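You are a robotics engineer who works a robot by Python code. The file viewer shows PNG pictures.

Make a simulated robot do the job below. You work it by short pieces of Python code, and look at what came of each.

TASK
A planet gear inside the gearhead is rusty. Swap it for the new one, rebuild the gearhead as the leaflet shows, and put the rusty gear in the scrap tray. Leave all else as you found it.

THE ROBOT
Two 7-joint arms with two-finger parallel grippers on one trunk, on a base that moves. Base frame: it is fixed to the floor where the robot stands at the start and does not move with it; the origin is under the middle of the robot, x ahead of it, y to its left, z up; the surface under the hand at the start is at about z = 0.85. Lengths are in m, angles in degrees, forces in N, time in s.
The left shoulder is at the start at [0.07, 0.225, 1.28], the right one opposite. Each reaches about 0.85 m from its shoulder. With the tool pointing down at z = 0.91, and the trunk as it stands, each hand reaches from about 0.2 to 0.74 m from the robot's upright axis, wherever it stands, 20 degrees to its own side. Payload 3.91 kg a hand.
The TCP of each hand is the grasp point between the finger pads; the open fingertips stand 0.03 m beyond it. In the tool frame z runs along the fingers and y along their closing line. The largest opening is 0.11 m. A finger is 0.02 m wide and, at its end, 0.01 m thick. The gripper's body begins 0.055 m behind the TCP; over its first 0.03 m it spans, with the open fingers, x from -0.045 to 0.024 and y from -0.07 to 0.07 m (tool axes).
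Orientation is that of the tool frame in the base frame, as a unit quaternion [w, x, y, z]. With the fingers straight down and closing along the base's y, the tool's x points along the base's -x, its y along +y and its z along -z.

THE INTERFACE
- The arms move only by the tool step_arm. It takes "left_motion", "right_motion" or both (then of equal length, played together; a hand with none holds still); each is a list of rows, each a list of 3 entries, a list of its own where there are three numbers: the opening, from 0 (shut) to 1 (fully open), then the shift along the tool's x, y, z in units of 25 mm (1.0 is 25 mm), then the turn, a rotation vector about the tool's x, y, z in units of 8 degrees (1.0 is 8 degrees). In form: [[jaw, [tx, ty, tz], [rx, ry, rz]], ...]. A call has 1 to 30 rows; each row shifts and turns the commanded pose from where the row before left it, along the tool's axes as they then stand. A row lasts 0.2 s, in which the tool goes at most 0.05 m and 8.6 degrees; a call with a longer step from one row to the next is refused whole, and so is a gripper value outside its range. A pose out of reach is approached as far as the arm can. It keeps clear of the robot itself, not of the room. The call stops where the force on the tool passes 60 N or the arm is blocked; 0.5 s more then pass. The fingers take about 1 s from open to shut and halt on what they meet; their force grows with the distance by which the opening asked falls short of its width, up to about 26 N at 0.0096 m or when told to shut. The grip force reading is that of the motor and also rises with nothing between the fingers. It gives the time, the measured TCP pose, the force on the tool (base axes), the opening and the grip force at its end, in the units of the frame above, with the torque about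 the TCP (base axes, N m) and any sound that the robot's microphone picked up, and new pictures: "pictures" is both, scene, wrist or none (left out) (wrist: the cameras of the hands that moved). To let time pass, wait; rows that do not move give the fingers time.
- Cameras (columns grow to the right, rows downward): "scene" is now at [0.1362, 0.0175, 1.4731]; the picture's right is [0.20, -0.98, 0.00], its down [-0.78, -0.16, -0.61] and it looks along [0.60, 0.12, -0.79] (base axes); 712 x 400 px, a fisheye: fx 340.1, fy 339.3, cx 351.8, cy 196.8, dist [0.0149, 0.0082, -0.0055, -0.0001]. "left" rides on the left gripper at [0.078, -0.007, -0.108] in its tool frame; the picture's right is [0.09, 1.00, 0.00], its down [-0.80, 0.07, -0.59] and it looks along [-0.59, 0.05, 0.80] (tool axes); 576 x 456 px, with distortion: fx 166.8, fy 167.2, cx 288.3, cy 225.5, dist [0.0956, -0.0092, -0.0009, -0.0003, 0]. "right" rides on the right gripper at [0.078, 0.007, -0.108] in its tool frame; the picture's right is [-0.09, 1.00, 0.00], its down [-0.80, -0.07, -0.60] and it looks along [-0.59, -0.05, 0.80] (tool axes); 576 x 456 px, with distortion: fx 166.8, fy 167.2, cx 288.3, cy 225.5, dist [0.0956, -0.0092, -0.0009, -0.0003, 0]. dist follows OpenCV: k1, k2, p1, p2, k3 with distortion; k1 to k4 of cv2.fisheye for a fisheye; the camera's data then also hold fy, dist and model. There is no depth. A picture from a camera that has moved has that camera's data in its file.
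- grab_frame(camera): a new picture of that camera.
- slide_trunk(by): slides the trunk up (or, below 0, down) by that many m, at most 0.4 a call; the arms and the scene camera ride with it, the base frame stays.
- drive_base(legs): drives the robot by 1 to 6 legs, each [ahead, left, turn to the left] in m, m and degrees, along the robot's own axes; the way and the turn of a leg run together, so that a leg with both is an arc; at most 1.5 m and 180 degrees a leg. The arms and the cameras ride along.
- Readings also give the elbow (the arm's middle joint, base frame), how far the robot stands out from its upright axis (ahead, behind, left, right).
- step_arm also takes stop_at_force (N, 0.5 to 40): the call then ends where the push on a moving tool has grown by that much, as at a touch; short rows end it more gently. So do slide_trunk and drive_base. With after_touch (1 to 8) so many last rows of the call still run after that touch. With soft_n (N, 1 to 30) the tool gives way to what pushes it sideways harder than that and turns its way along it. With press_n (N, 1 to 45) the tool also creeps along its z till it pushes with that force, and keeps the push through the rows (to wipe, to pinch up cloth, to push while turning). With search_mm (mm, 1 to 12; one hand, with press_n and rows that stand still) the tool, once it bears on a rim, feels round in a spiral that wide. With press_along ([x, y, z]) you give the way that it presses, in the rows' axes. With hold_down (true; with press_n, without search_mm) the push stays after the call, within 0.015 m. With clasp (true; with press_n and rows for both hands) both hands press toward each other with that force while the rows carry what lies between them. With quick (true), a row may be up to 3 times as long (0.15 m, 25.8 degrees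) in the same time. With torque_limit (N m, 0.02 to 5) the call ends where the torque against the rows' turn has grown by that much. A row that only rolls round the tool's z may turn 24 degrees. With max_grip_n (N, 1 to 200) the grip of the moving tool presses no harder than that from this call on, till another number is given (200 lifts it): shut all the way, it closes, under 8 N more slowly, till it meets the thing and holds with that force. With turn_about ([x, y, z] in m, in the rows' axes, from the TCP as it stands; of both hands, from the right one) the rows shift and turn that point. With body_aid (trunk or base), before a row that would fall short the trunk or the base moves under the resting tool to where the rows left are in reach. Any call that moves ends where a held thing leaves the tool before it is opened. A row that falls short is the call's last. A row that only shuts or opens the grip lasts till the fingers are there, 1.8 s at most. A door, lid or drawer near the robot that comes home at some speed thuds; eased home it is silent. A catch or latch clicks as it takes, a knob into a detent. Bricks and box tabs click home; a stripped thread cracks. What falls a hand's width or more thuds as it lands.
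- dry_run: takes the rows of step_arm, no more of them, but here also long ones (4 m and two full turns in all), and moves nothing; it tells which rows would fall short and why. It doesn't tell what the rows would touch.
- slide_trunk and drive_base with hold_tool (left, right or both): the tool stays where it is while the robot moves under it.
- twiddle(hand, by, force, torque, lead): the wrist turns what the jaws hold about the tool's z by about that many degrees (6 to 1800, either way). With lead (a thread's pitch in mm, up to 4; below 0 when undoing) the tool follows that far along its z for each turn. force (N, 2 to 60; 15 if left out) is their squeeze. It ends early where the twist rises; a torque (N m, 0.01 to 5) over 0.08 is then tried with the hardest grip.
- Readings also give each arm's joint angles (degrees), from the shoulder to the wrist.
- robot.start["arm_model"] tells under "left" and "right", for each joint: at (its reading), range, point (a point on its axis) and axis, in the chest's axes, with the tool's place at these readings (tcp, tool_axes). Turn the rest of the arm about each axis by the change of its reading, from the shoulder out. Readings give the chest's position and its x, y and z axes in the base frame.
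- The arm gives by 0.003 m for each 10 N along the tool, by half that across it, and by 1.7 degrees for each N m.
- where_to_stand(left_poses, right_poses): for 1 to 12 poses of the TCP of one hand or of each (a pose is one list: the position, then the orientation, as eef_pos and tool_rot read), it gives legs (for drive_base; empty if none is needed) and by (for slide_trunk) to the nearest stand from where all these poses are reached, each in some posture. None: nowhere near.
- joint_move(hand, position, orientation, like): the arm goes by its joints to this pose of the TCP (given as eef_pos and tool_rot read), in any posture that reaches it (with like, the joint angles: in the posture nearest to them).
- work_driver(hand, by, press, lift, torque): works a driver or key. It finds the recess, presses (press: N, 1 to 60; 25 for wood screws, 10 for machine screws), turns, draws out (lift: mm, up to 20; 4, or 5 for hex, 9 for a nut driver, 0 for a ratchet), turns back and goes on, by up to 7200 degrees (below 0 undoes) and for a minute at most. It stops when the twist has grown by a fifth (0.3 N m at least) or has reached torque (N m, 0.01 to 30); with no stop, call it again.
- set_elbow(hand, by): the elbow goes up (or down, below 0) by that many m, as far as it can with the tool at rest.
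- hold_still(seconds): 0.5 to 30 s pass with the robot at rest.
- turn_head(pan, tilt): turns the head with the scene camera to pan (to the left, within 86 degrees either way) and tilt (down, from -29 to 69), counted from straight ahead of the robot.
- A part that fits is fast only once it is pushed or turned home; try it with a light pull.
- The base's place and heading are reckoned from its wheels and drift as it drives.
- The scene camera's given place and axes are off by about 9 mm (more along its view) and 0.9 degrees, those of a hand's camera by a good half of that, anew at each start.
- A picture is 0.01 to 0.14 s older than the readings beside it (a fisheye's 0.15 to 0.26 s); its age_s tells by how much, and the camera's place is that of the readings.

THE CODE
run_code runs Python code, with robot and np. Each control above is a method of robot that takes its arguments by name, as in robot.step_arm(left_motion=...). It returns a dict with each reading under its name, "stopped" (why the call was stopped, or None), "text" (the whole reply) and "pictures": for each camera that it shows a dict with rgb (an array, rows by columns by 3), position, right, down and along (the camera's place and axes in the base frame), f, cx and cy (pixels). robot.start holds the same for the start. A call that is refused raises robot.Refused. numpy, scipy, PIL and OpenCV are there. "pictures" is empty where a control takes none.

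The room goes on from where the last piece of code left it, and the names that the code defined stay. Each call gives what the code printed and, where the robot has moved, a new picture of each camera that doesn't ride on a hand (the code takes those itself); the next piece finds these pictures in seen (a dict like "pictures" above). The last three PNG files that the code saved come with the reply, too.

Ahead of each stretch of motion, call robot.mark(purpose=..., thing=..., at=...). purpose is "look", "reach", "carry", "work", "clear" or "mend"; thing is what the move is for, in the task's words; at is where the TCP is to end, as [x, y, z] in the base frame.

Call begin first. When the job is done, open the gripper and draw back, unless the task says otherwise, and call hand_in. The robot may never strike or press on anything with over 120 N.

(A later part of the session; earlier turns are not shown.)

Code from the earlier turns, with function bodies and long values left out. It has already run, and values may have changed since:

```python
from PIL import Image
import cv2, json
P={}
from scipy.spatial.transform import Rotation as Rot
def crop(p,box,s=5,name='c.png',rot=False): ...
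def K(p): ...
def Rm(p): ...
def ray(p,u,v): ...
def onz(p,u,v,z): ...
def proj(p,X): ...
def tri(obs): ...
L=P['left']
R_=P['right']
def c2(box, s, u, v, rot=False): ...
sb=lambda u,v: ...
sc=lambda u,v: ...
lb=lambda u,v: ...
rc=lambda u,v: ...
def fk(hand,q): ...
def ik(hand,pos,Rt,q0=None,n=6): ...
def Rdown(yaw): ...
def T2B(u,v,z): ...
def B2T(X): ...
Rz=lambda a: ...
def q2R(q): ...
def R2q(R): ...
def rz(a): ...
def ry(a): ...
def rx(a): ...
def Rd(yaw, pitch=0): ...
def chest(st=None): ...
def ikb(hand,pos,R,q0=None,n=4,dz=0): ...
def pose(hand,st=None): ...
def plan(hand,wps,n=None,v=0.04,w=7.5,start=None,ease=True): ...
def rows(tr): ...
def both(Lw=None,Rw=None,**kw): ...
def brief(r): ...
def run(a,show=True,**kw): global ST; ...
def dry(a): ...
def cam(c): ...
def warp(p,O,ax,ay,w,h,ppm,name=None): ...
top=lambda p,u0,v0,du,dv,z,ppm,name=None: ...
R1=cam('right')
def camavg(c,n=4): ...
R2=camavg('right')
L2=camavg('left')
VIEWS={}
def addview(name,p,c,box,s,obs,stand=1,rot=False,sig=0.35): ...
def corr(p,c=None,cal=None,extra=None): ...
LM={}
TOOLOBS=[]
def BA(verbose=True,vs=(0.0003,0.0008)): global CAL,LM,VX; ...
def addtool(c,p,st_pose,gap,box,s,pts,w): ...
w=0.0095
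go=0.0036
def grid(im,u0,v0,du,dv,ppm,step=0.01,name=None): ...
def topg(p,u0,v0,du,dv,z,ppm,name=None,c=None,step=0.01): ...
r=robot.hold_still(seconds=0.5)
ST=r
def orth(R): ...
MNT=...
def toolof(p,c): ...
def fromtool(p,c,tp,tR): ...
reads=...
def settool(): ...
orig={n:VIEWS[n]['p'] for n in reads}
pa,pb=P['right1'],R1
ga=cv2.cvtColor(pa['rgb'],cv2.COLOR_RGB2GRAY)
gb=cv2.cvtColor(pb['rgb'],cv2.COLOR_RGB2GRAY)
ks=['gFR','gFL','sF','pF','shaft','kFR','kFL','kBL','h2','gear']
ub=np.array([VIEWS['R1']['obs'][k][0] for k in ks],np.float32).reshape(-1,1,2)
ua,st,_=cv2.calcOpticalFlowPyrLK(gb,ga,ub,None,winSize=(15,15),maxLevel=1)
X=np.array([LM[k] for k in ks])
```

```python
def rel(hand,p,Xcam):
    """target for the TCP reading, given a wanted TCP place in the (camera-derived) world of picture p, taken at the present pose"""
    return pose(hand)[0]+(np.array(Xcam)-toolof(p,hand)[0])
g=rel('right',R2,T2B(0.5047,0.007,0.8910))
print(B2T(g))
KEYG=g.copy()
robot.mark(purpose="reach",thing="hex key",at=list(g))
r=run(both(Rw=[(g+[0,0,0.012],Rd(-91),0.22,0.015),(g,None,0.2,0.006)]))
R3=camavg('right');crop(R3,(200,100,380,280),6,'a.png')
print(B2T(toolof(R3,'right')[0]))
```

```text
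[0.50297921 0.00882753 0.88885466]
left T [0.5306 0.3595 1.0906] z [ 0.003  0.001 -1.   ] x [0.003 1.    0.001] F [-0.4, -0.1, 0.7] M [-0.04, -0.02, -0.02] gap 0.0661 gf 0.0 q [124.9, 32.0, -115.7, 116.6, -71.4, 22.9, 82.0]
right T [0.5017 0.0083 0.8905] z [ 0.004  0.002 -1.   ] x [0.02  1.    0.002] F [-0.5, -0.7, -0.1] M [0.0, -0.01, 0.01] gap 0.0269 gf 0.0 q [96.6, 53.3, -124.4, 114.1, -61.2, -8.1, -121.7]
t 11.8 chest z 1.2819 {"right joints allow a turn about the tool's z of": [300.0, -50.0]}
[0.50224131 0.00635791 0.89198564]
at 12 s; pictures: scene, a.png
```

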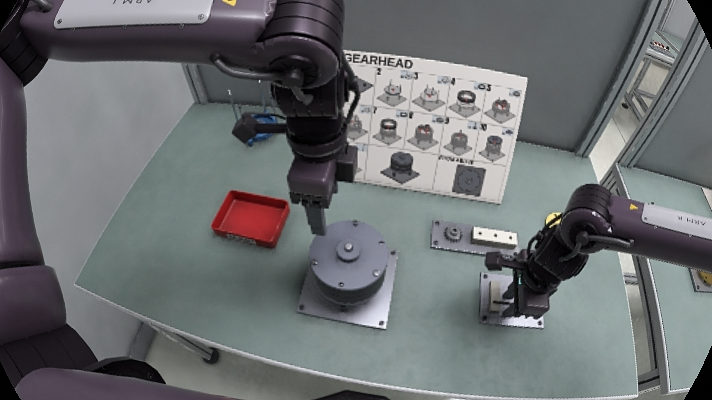

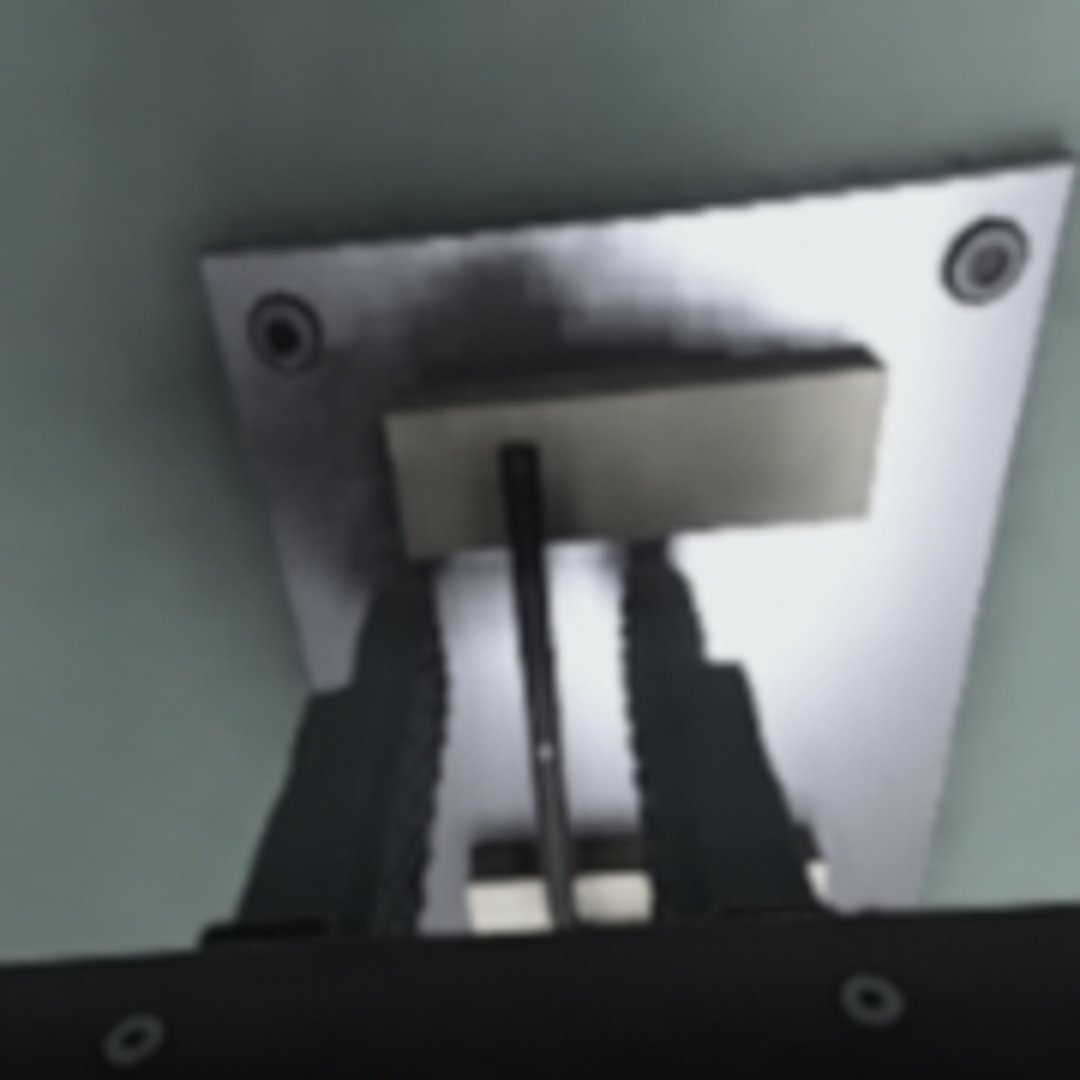

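```python
def grip(hand,j,n=1,**kw):
    return run({hand+'_motion':[[j,[0,0,0],[0,0,0]]]*n},**kw)
r=grip('right',0.0)
KEYG=pose('right')
R4=camavg('right');crop(R4,(200,100,380,280),6,'a.png')
HO=T2B(0.47,0.15,1.02)
p0,R0=pose('right')
Rw=[(p0+[0,0,0.03],R0,0,0.02),(T2B(0.50,0.02,0.98),Rd(-130,0)),(T2B(0.49,0.07,1.01),Rd(-220,15)),(HO,Rd(-270,90))]
Lw=[(T2B(0.49,0.26,1.15),Rd(-140),0.4),(T2B(0.47,0.172,1.14),Rd(-180),0.3)]
a=both(Lw=Lw,Rw=Rw)
def dryw(hand,wps):
    tr=[(*pose(hand),0)];
    for wp in wps: tr.append((wp[0] if wp[0] is not None else tr[-1][0],wp[1] if wp[1] is not None else tr[-1][1],0.5))
    print(hand,robot.dry_run(**{hand+'_motion':rows(tr)})['text'])
dryw('right',Rw);dryw('left',Lw);print(len(a['left_motion']))
```

```text
left T [0.5307 0.3594 1.0905] z [ 0.004 -0.001 -1.   ] x [ 0.006  1.    -0.001] F [0.5, -0.4, 0.4] M [-0.01, -0.04, -0.01] gap 0.0661 gf 0.1 q [124.9, 32.0, -115.7, 116.6, -71.4, 22.9, 82.0]
right T [0.502  0.0084 0.8893] z [ 0.001  0.002 -1.   ] x [0.02  1.    0.002] F [0.3, -0.3, -0.1] M [0.0, -0.02, 0.02] gap 0.0045 gf 26.5 q [96.6, 53.4, -124.5, 114.0, -61.2, -7.9, -121.9]
t 12.6 chest z 1.2819 {'left_mean force': [0.0, 0.13, 0.04], 'right_mean force': [0.31, 0.04, 0.11], "right joints allow a turn about the tool's z of": [300.0, -50.0]}
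right every row is in reach
left every row is in reach
32
at 13 s; pictures: scene, a.png
```

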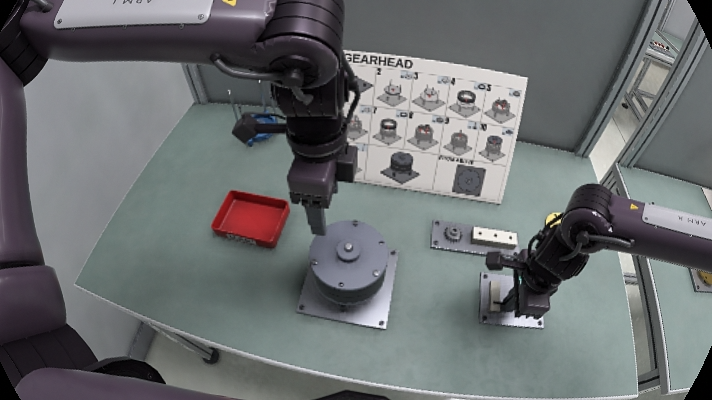

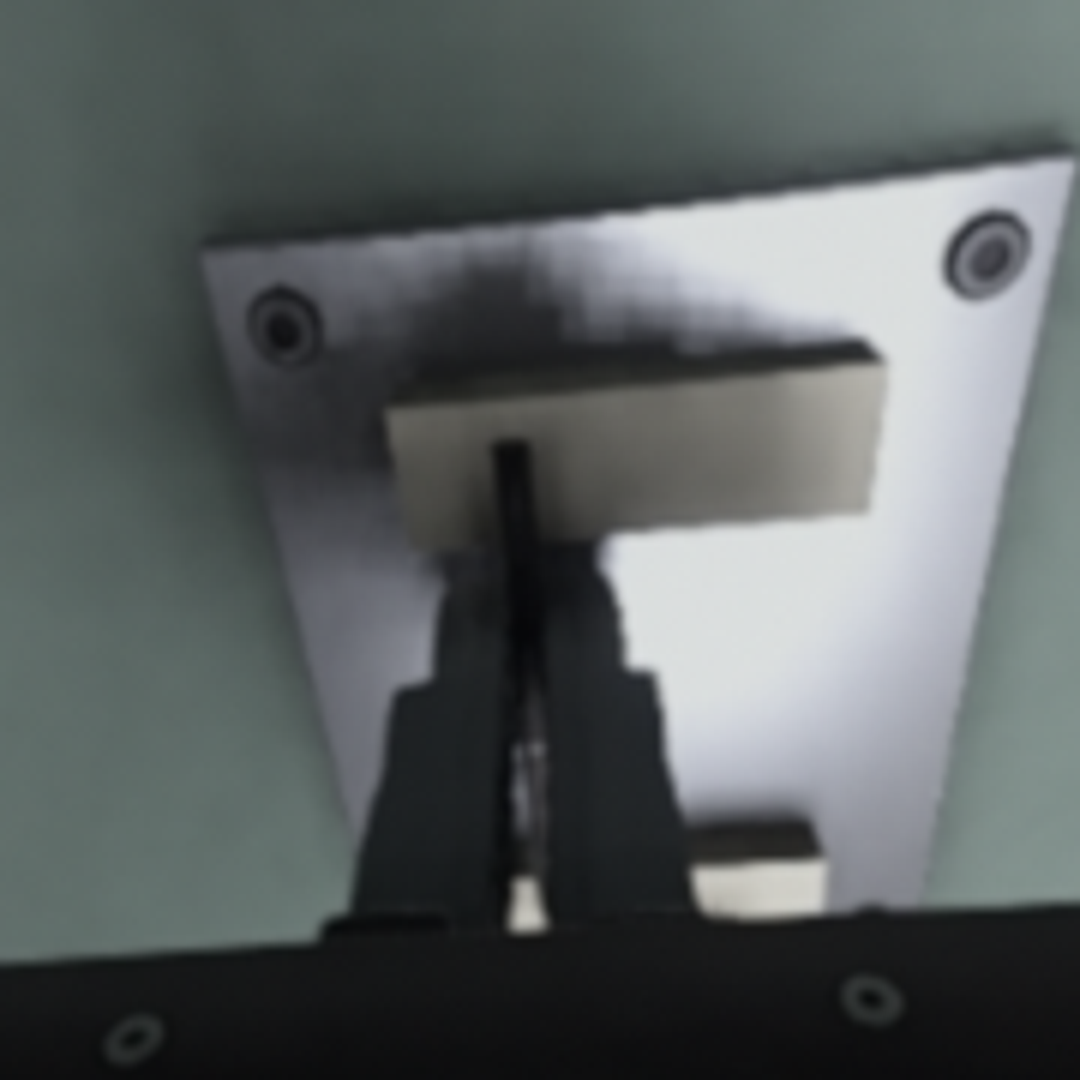

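```python
a=both(Lw=Lw,Rw=Rw,w=8.2);print(len(a['left_motion']))
robot.mark(purpose="carry",thing="hex key",at=list(HO))
r=run(a)
L3=camavg('left');R5=camavg('right')
crop(L3,(150,60,430,280),4,'a.png');crop(R5,(150,60,430,280),4,'b.png')
```

```text
30
left T [0.4705 0.1715 1.1386] z [-0.002 -0.    -1.   ] x [ 1.     0.009 -0.002] F [0.2, 0.0, -0.3] M [0.0, 0.01, -0.01] gap 0.0336 gf 0.0 q [133.7, 0.5, -107.0, 104.3, -62.0, 38.1, 17.7]
right T [0.4709 0.1505 1.0196] z [-0.004  1.    -0.002] x [-0.005 -0.002 -1.   ] F [0.0, 0.0, -0.7] M [0.01, 0.0, 0.02] gap 0.0045 gf 26.0 q [61.0, 73.3, -104.8, 114.9, 5.6, 49.0, 51.1]
t 19.1 chest z 1.2794 {"left joints allow a turn about the tool's z of": [220.0, -160.0], "right joints allow a turn about the tool's z of": [120.0, -230.0]}
at 19 s; pictures: scene, a.png, b.png
```

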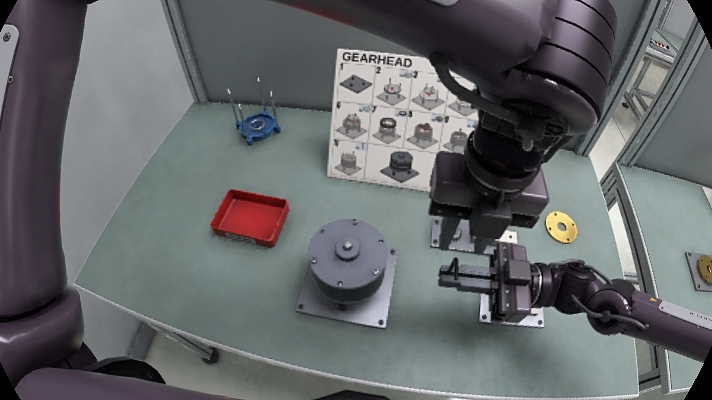

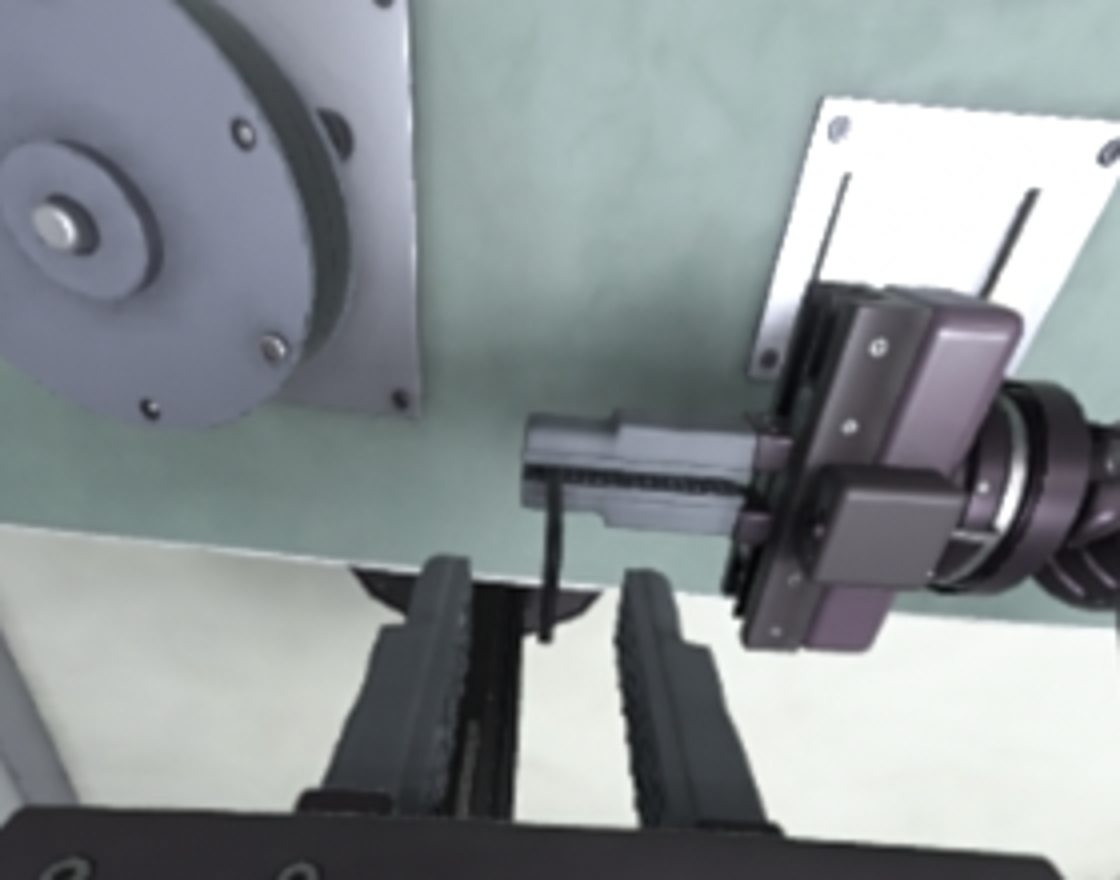

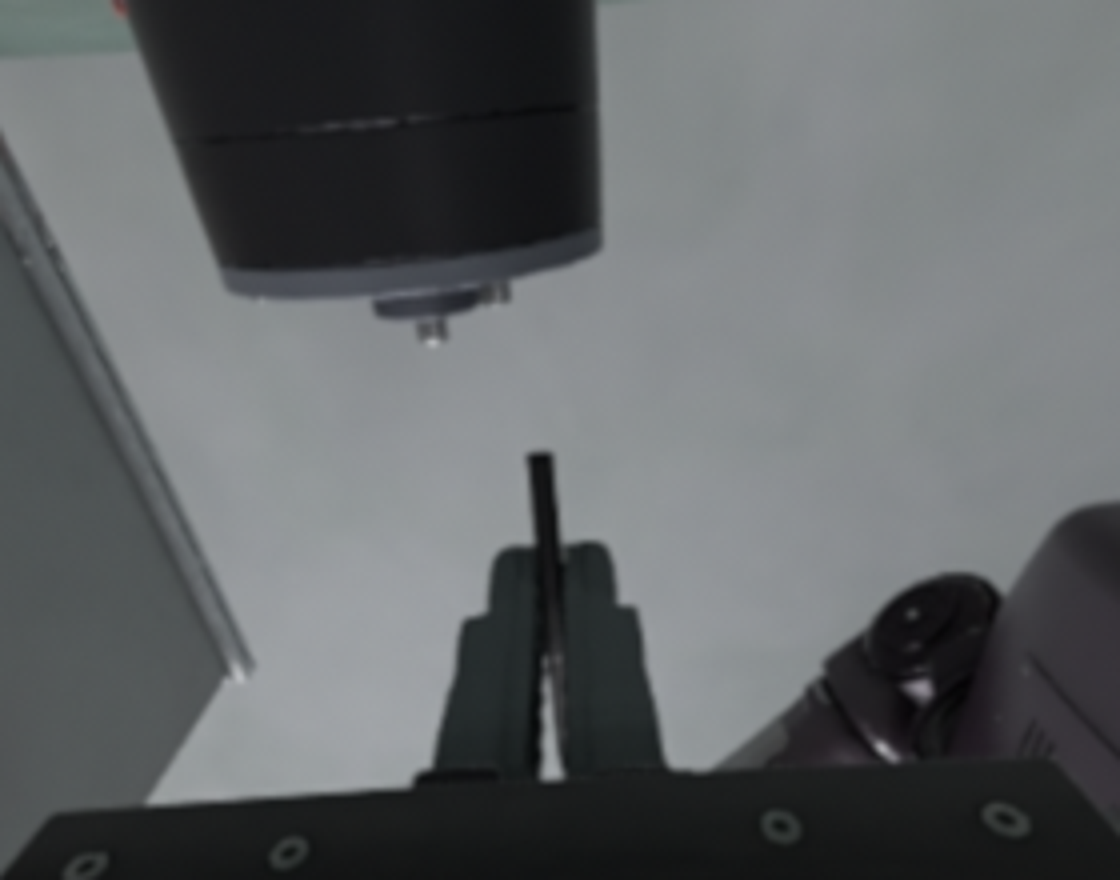

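```python
def over(p,c,lines,box,s,name,pts=None):
    q=corr(p,c) if c else p
    im=np.array(Image.fromarray(p['rgb']).crop(box).resize(((box[2]-box[0])*s,(box[3]-box[1])*s),Image.BICUBIC))
    cols=[(255,0,0),(0,255,0),(255,255,0),(0,255,255),(255,0,255)]
    for i,ln in enumerate(lines):
        uv=(proj(q,np.array(ln))+0.5-np.array(box[:2]))*s
        cv2.polylines(im,[np.round(uv*16).astype(np.int32)],False,cols[i%5],1,cv2.LINE_AA,4)
    if pts is not None:
        for uv in (proj(q,np.array(pts))+0.5-np.array(box[:2]))*s:
            cv2.drawMarker(im,tuple(np.round(uv).astype(int).tolist()),(255,0,0),cv2.MARKER_CROSS,12,1)
    if name: Image.fromarray(im).save(name)
    return im
keyR=np.array([[0.0337,0,0.0225],[-0.052,0,0.0225],[-0.0577,0.0023,0.0225],[-0.060,0.008,0.0225],[-0.060,0.035,0.0225]])
tp,tR=toolof(R5,'right');print('R cam-derived',B2T(tp),'L cam-derived',B2T(toolof(L3,'left')[0]))
kA=tp+keyR@tR.T
tp2,tR2=pose('right');kB=tp2+keyR@tR2.T
tips=lambda tp,tR,g:[tp+np.array([[0.0095,s*(g/2+0.0018),0.03],[-0.0095,s*(g/2+0.0018),0.03],[-0.0095,s*(g/2+0.0018),-0.02]])@tR.T for s in (1,-1)]
S3=camavg('scene')
over(L3,'left',[kA,kB]+tips(tp,tR,0.0045),(250,150,340,240),12,'a.png')
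over(S3,'scene',[kA,kB]+tips(tp,tR,0.0045),(425,235,500,300),14,'b.png')
over(R5,'right',[kA]+tips(tp,tR,0.0045),(250,160,330,260),10,'c.png');
```

```text
R cam-derived [0.47124869 0.14887726 1.0212845 ] L cam-derived [0.46924291 0.17267575 1.13857222]
at 19 s; pictures: a.png, b.png, c.png
```

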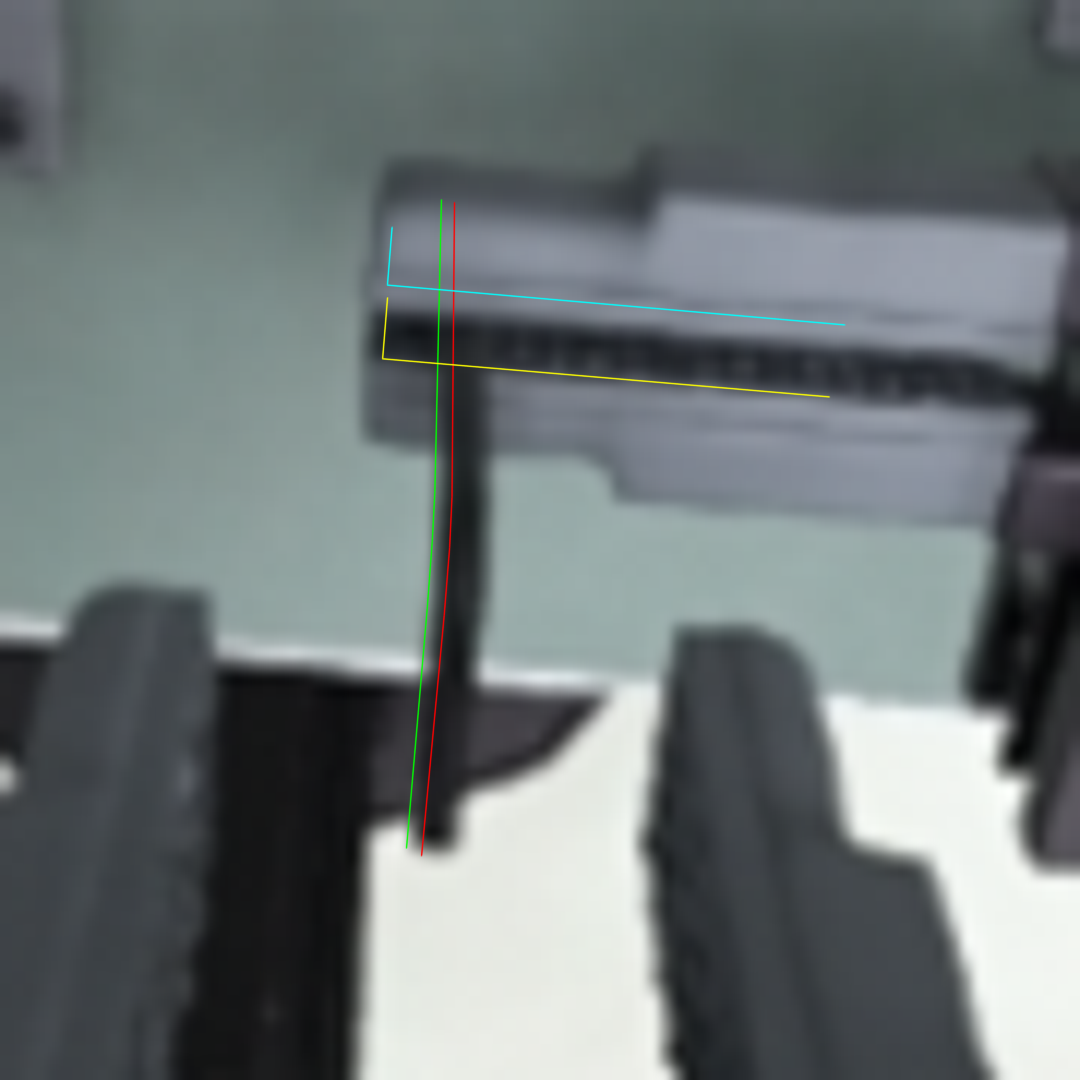

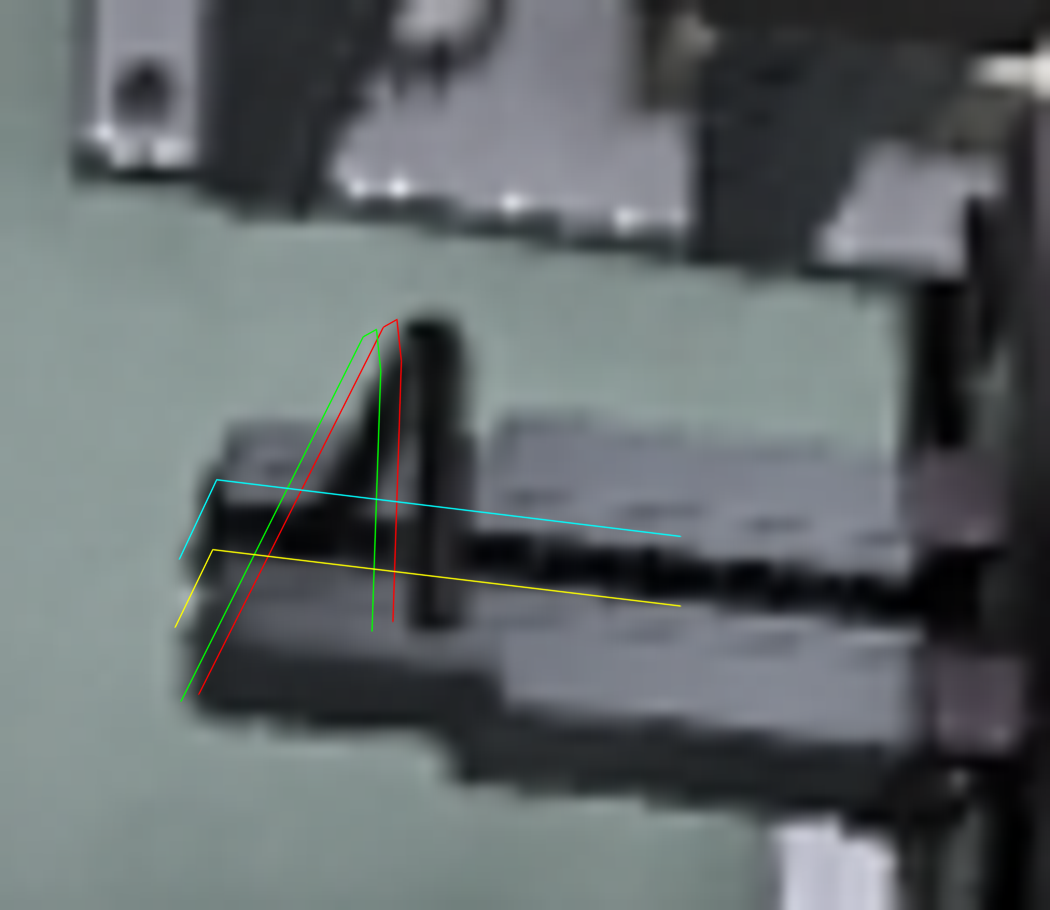

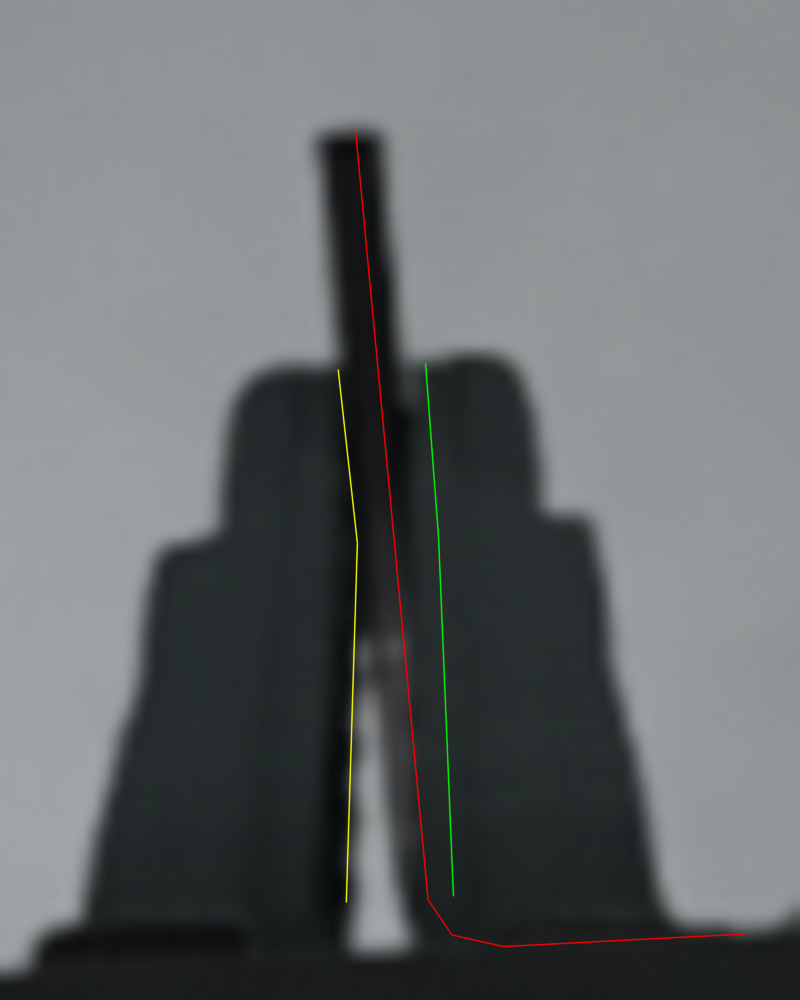

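```python
g=rel('left',L3,T2B(0.4703,0.1701,1.0835))
robot.mark(purpose="reach",thing="hex key",at=list(g))
r=run(both(Lw=[(g,Rd(-180),0.16,0.015)]))
L4=camavg('left');tpL,tRL=toolof(L4,'left');print(B2T(tpL))
ax=tpL+np.outer([0,0.09],tRL[:,2])
over(L4,'left',[kA,ax],(240,150,340,270),9,'a.png');
```

```text
left T [0.4717 0.1706 1.0819] z [-0.001  0.006 -1.   ] x [ 1.     0.    -0.001] F [0.2, 0.3, 0.6] M [-0.03, 0.01, -0.03] gap 0.0176 gf 0.1 q [128.2, -2.4, -111.4, 105.1, -57.8, 31.0, 19.4]
right T [0.4709 0.1503 1.0194] z [-0.004  1.    -0.004] x [-0.002 -0.004 -1.   ] F [0.9, 0.5, -0.9] M [-0.02, 0.02, 0.0] gap 0.0045 gf 26.3 q [60.9, 73.2, -104.9, 114.7, 5.6, 49.1, 50.9]
t 21.4 chest z 1.2809 {"left joints allow a turn about the tool's z of": [170.0, -160.0]}
[0.46949515 0.16890991 1.08507924]
at 21 s; pictures: scene, a.png
```

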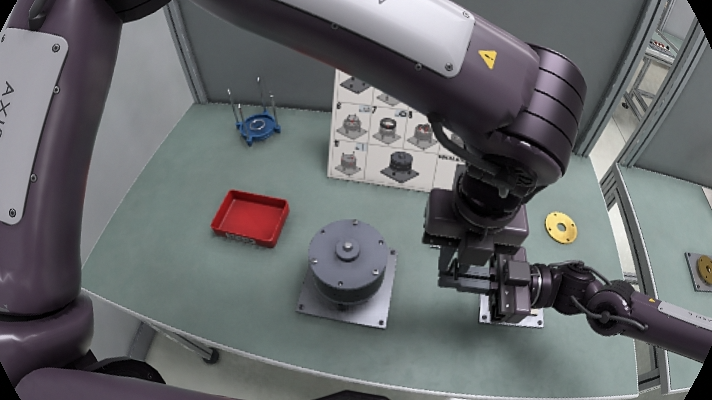

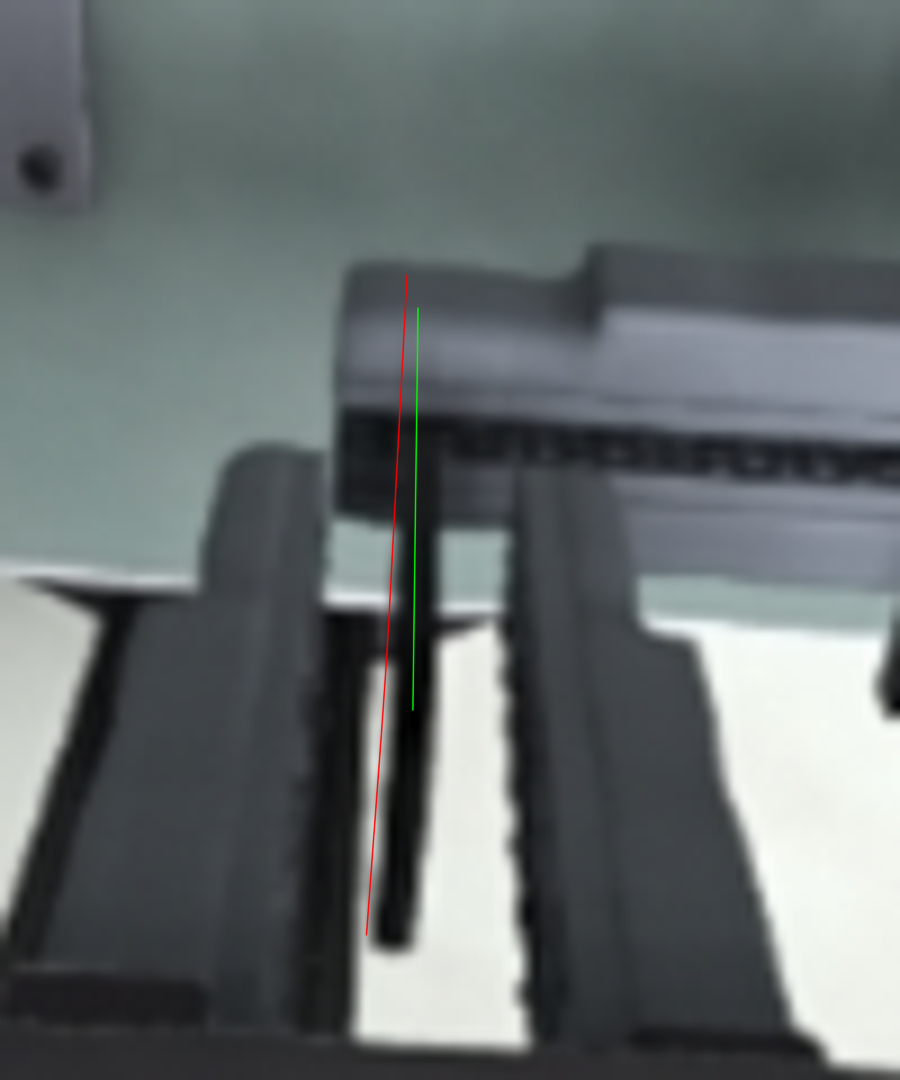

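```python
r=grip('left',0.0)
HOL=pose('left');HOR=pose('right')
if ST['left_finger_gap']>0.002:
    w_=T2B(0.495,0.095,1.05)
    robot.mark(purpose="clear",thing="hex key",at=list(w_))
    r=run({'right_motion':[[0.25,[0,0,0],[0,0,0]]]})
    L5=camavg('left');R6=camavg('right')
    over(L5,'left',[ax],(240,150,340,270),9,'a.png');over(R6,'right',[kA],(220,130,360,270),7,'b.png')
```

```text
left T [0.4717 0.1706 1.0824] z [-0.001  0.006 -1.   ] x [ 1.     0.    -0.001] F [-0.4, 0.6, 0.6] M [-0.07, 0.01, 0.04] gap 0.0048 gf 25.8 q [128.2, -2.3, -111.3, 105.1, -57.8, 31.1, 19.3]
right T [0.4708 0.1505 1.0196] z [-0.004  1.    -0.006] x [-0.004 -0.006 -1.   ] F [-0.1, 0.7, 0.4] M [0.0, -0.02, 0.0] gap 0.0045 gf 26.1 q [60.9, 73.2, -104.9, 114.8, 5.5, 49.0, 50.9]
t 23.0 chest z 1.2809 {'left_mean force': [-0.01, -0.2, 0.11], 'right_mean force': [-0.09, 0.12, -0.26], "left joints allow a turn about the tool's z of": [170.0, -160.0]}
left T [0.4697 0.1702 1.0838] z [-0.003  0.006 -1.   ] x [ 1.    -0.003 -0.003] F [0.4, -0.6, 0.2] M [-0.02, 0.0, -0.01] gap 0.0048 gf 26.0 q [128.2, -2.3, -111.4, 105.2, -57.8, 31.0, 19.4]
right T [0.4708 0.1502 1.02  ] z [-0.006  1.    -0.004] x [-0.004 -0.004 -1.   ] F [-0.6, -0.9, -0.5] M [-0.01, 0.02, -0.01] gap 0.0274 gf 0.0 q [60.9, 73.2, -104.9, 114.8, 5.6, 49.1, 50.9]
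t 23.7 chest z 1.2809 {'left_mean force': [-0.02, -0.35, -0.22], 'right_mean force': [-0.3, 0.26, 0.03], "right joints allow a turn about the tool's z of": [120.0, -230.0]}
at 24 s; pictures: scene, a.png, b.png
```

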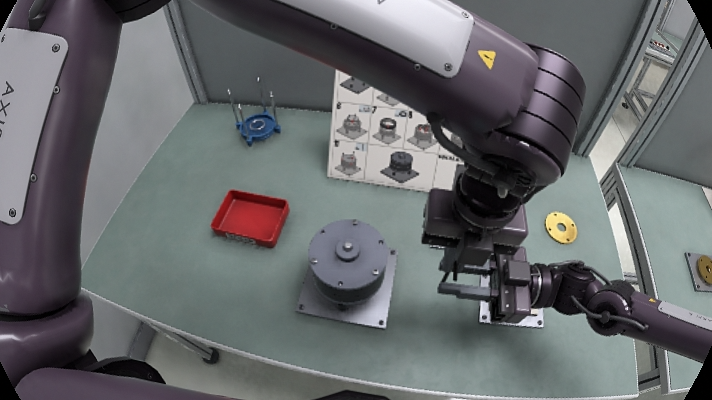

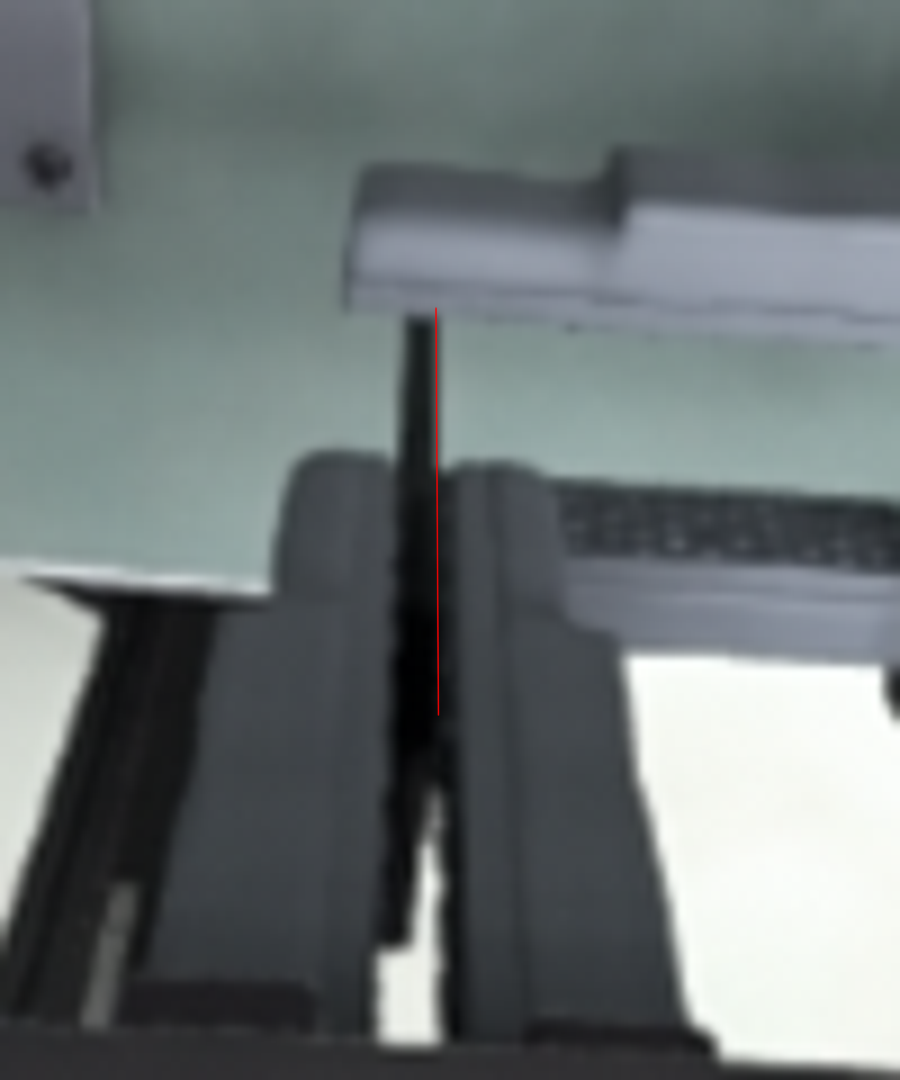

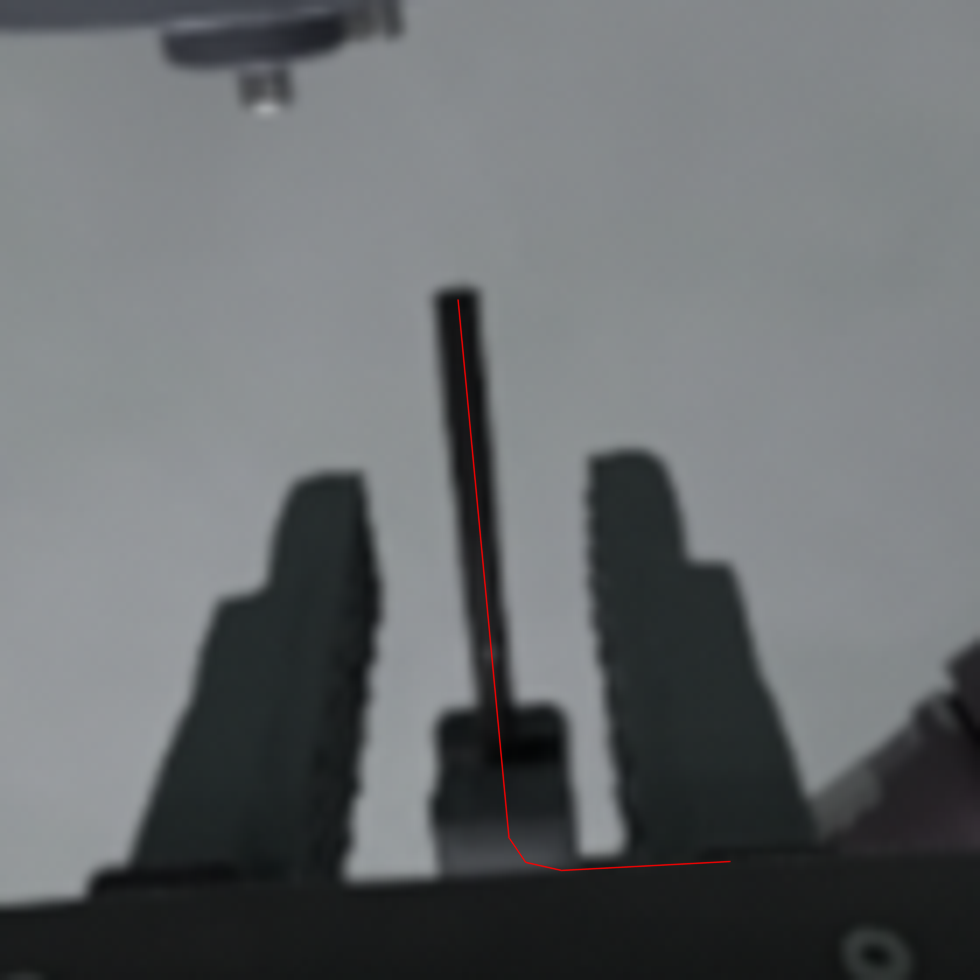

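```python
g=T2B(0.4843,0.2728,1.084)
robot.mark(purpose="carry",thing="hex key",at=list(g))
r=run(both(Lw=[(T2B(0.476,0.22,1.09),Rd(-180),0),(g,Rd(-180),0)],Rw=[(T2B(0.472,0.125,1.022),None,0.25),(w_,Rd(-270,62),0.25)],v=0.025))
L6=camavg('left');R7=camavg('right');S4=camavg('scene')
crop(L6,(190,70,350,230),7,'a.png');crop(R7,(220,120,360,230),8,'b.png');crop(S4,(320,215,420,300),10,'c.png')
```

```text
left T [0.4842 0.2708 1.084 ] z [-0.002 -0.    -1.   ] x [ 1.    -0.004 -0.002] F [0.3, 0.6, 0.1] M [0.0, -0.01, 0.03] gap 0.0048 gf 25.6 q [130.4, 15.5, -116.9, 118.3, -58.5, 27.2, 11.4]
right T [0.4927 0.0938 1.0503] z [ 0.003  0.886 -0.464] x [ 0.001 -0.464 -0.886] F [-0.9, -0.7, 0.1] M [-0.03, -0.02, 0.01] gap 0.0274 gf 0.0 q [79.1, 83.2, -96.9, 121.8, -32.8, 37.5, 48.5]
t 25.4 chest z 1.281 {"left joints allow a turn about the tool's z of": [200.0, -160.0], "right joints allow a turn about the tool's z of": [120.0, -220.0]}
at 25 s; pictures: scene, a.png, b.png, c.png
```

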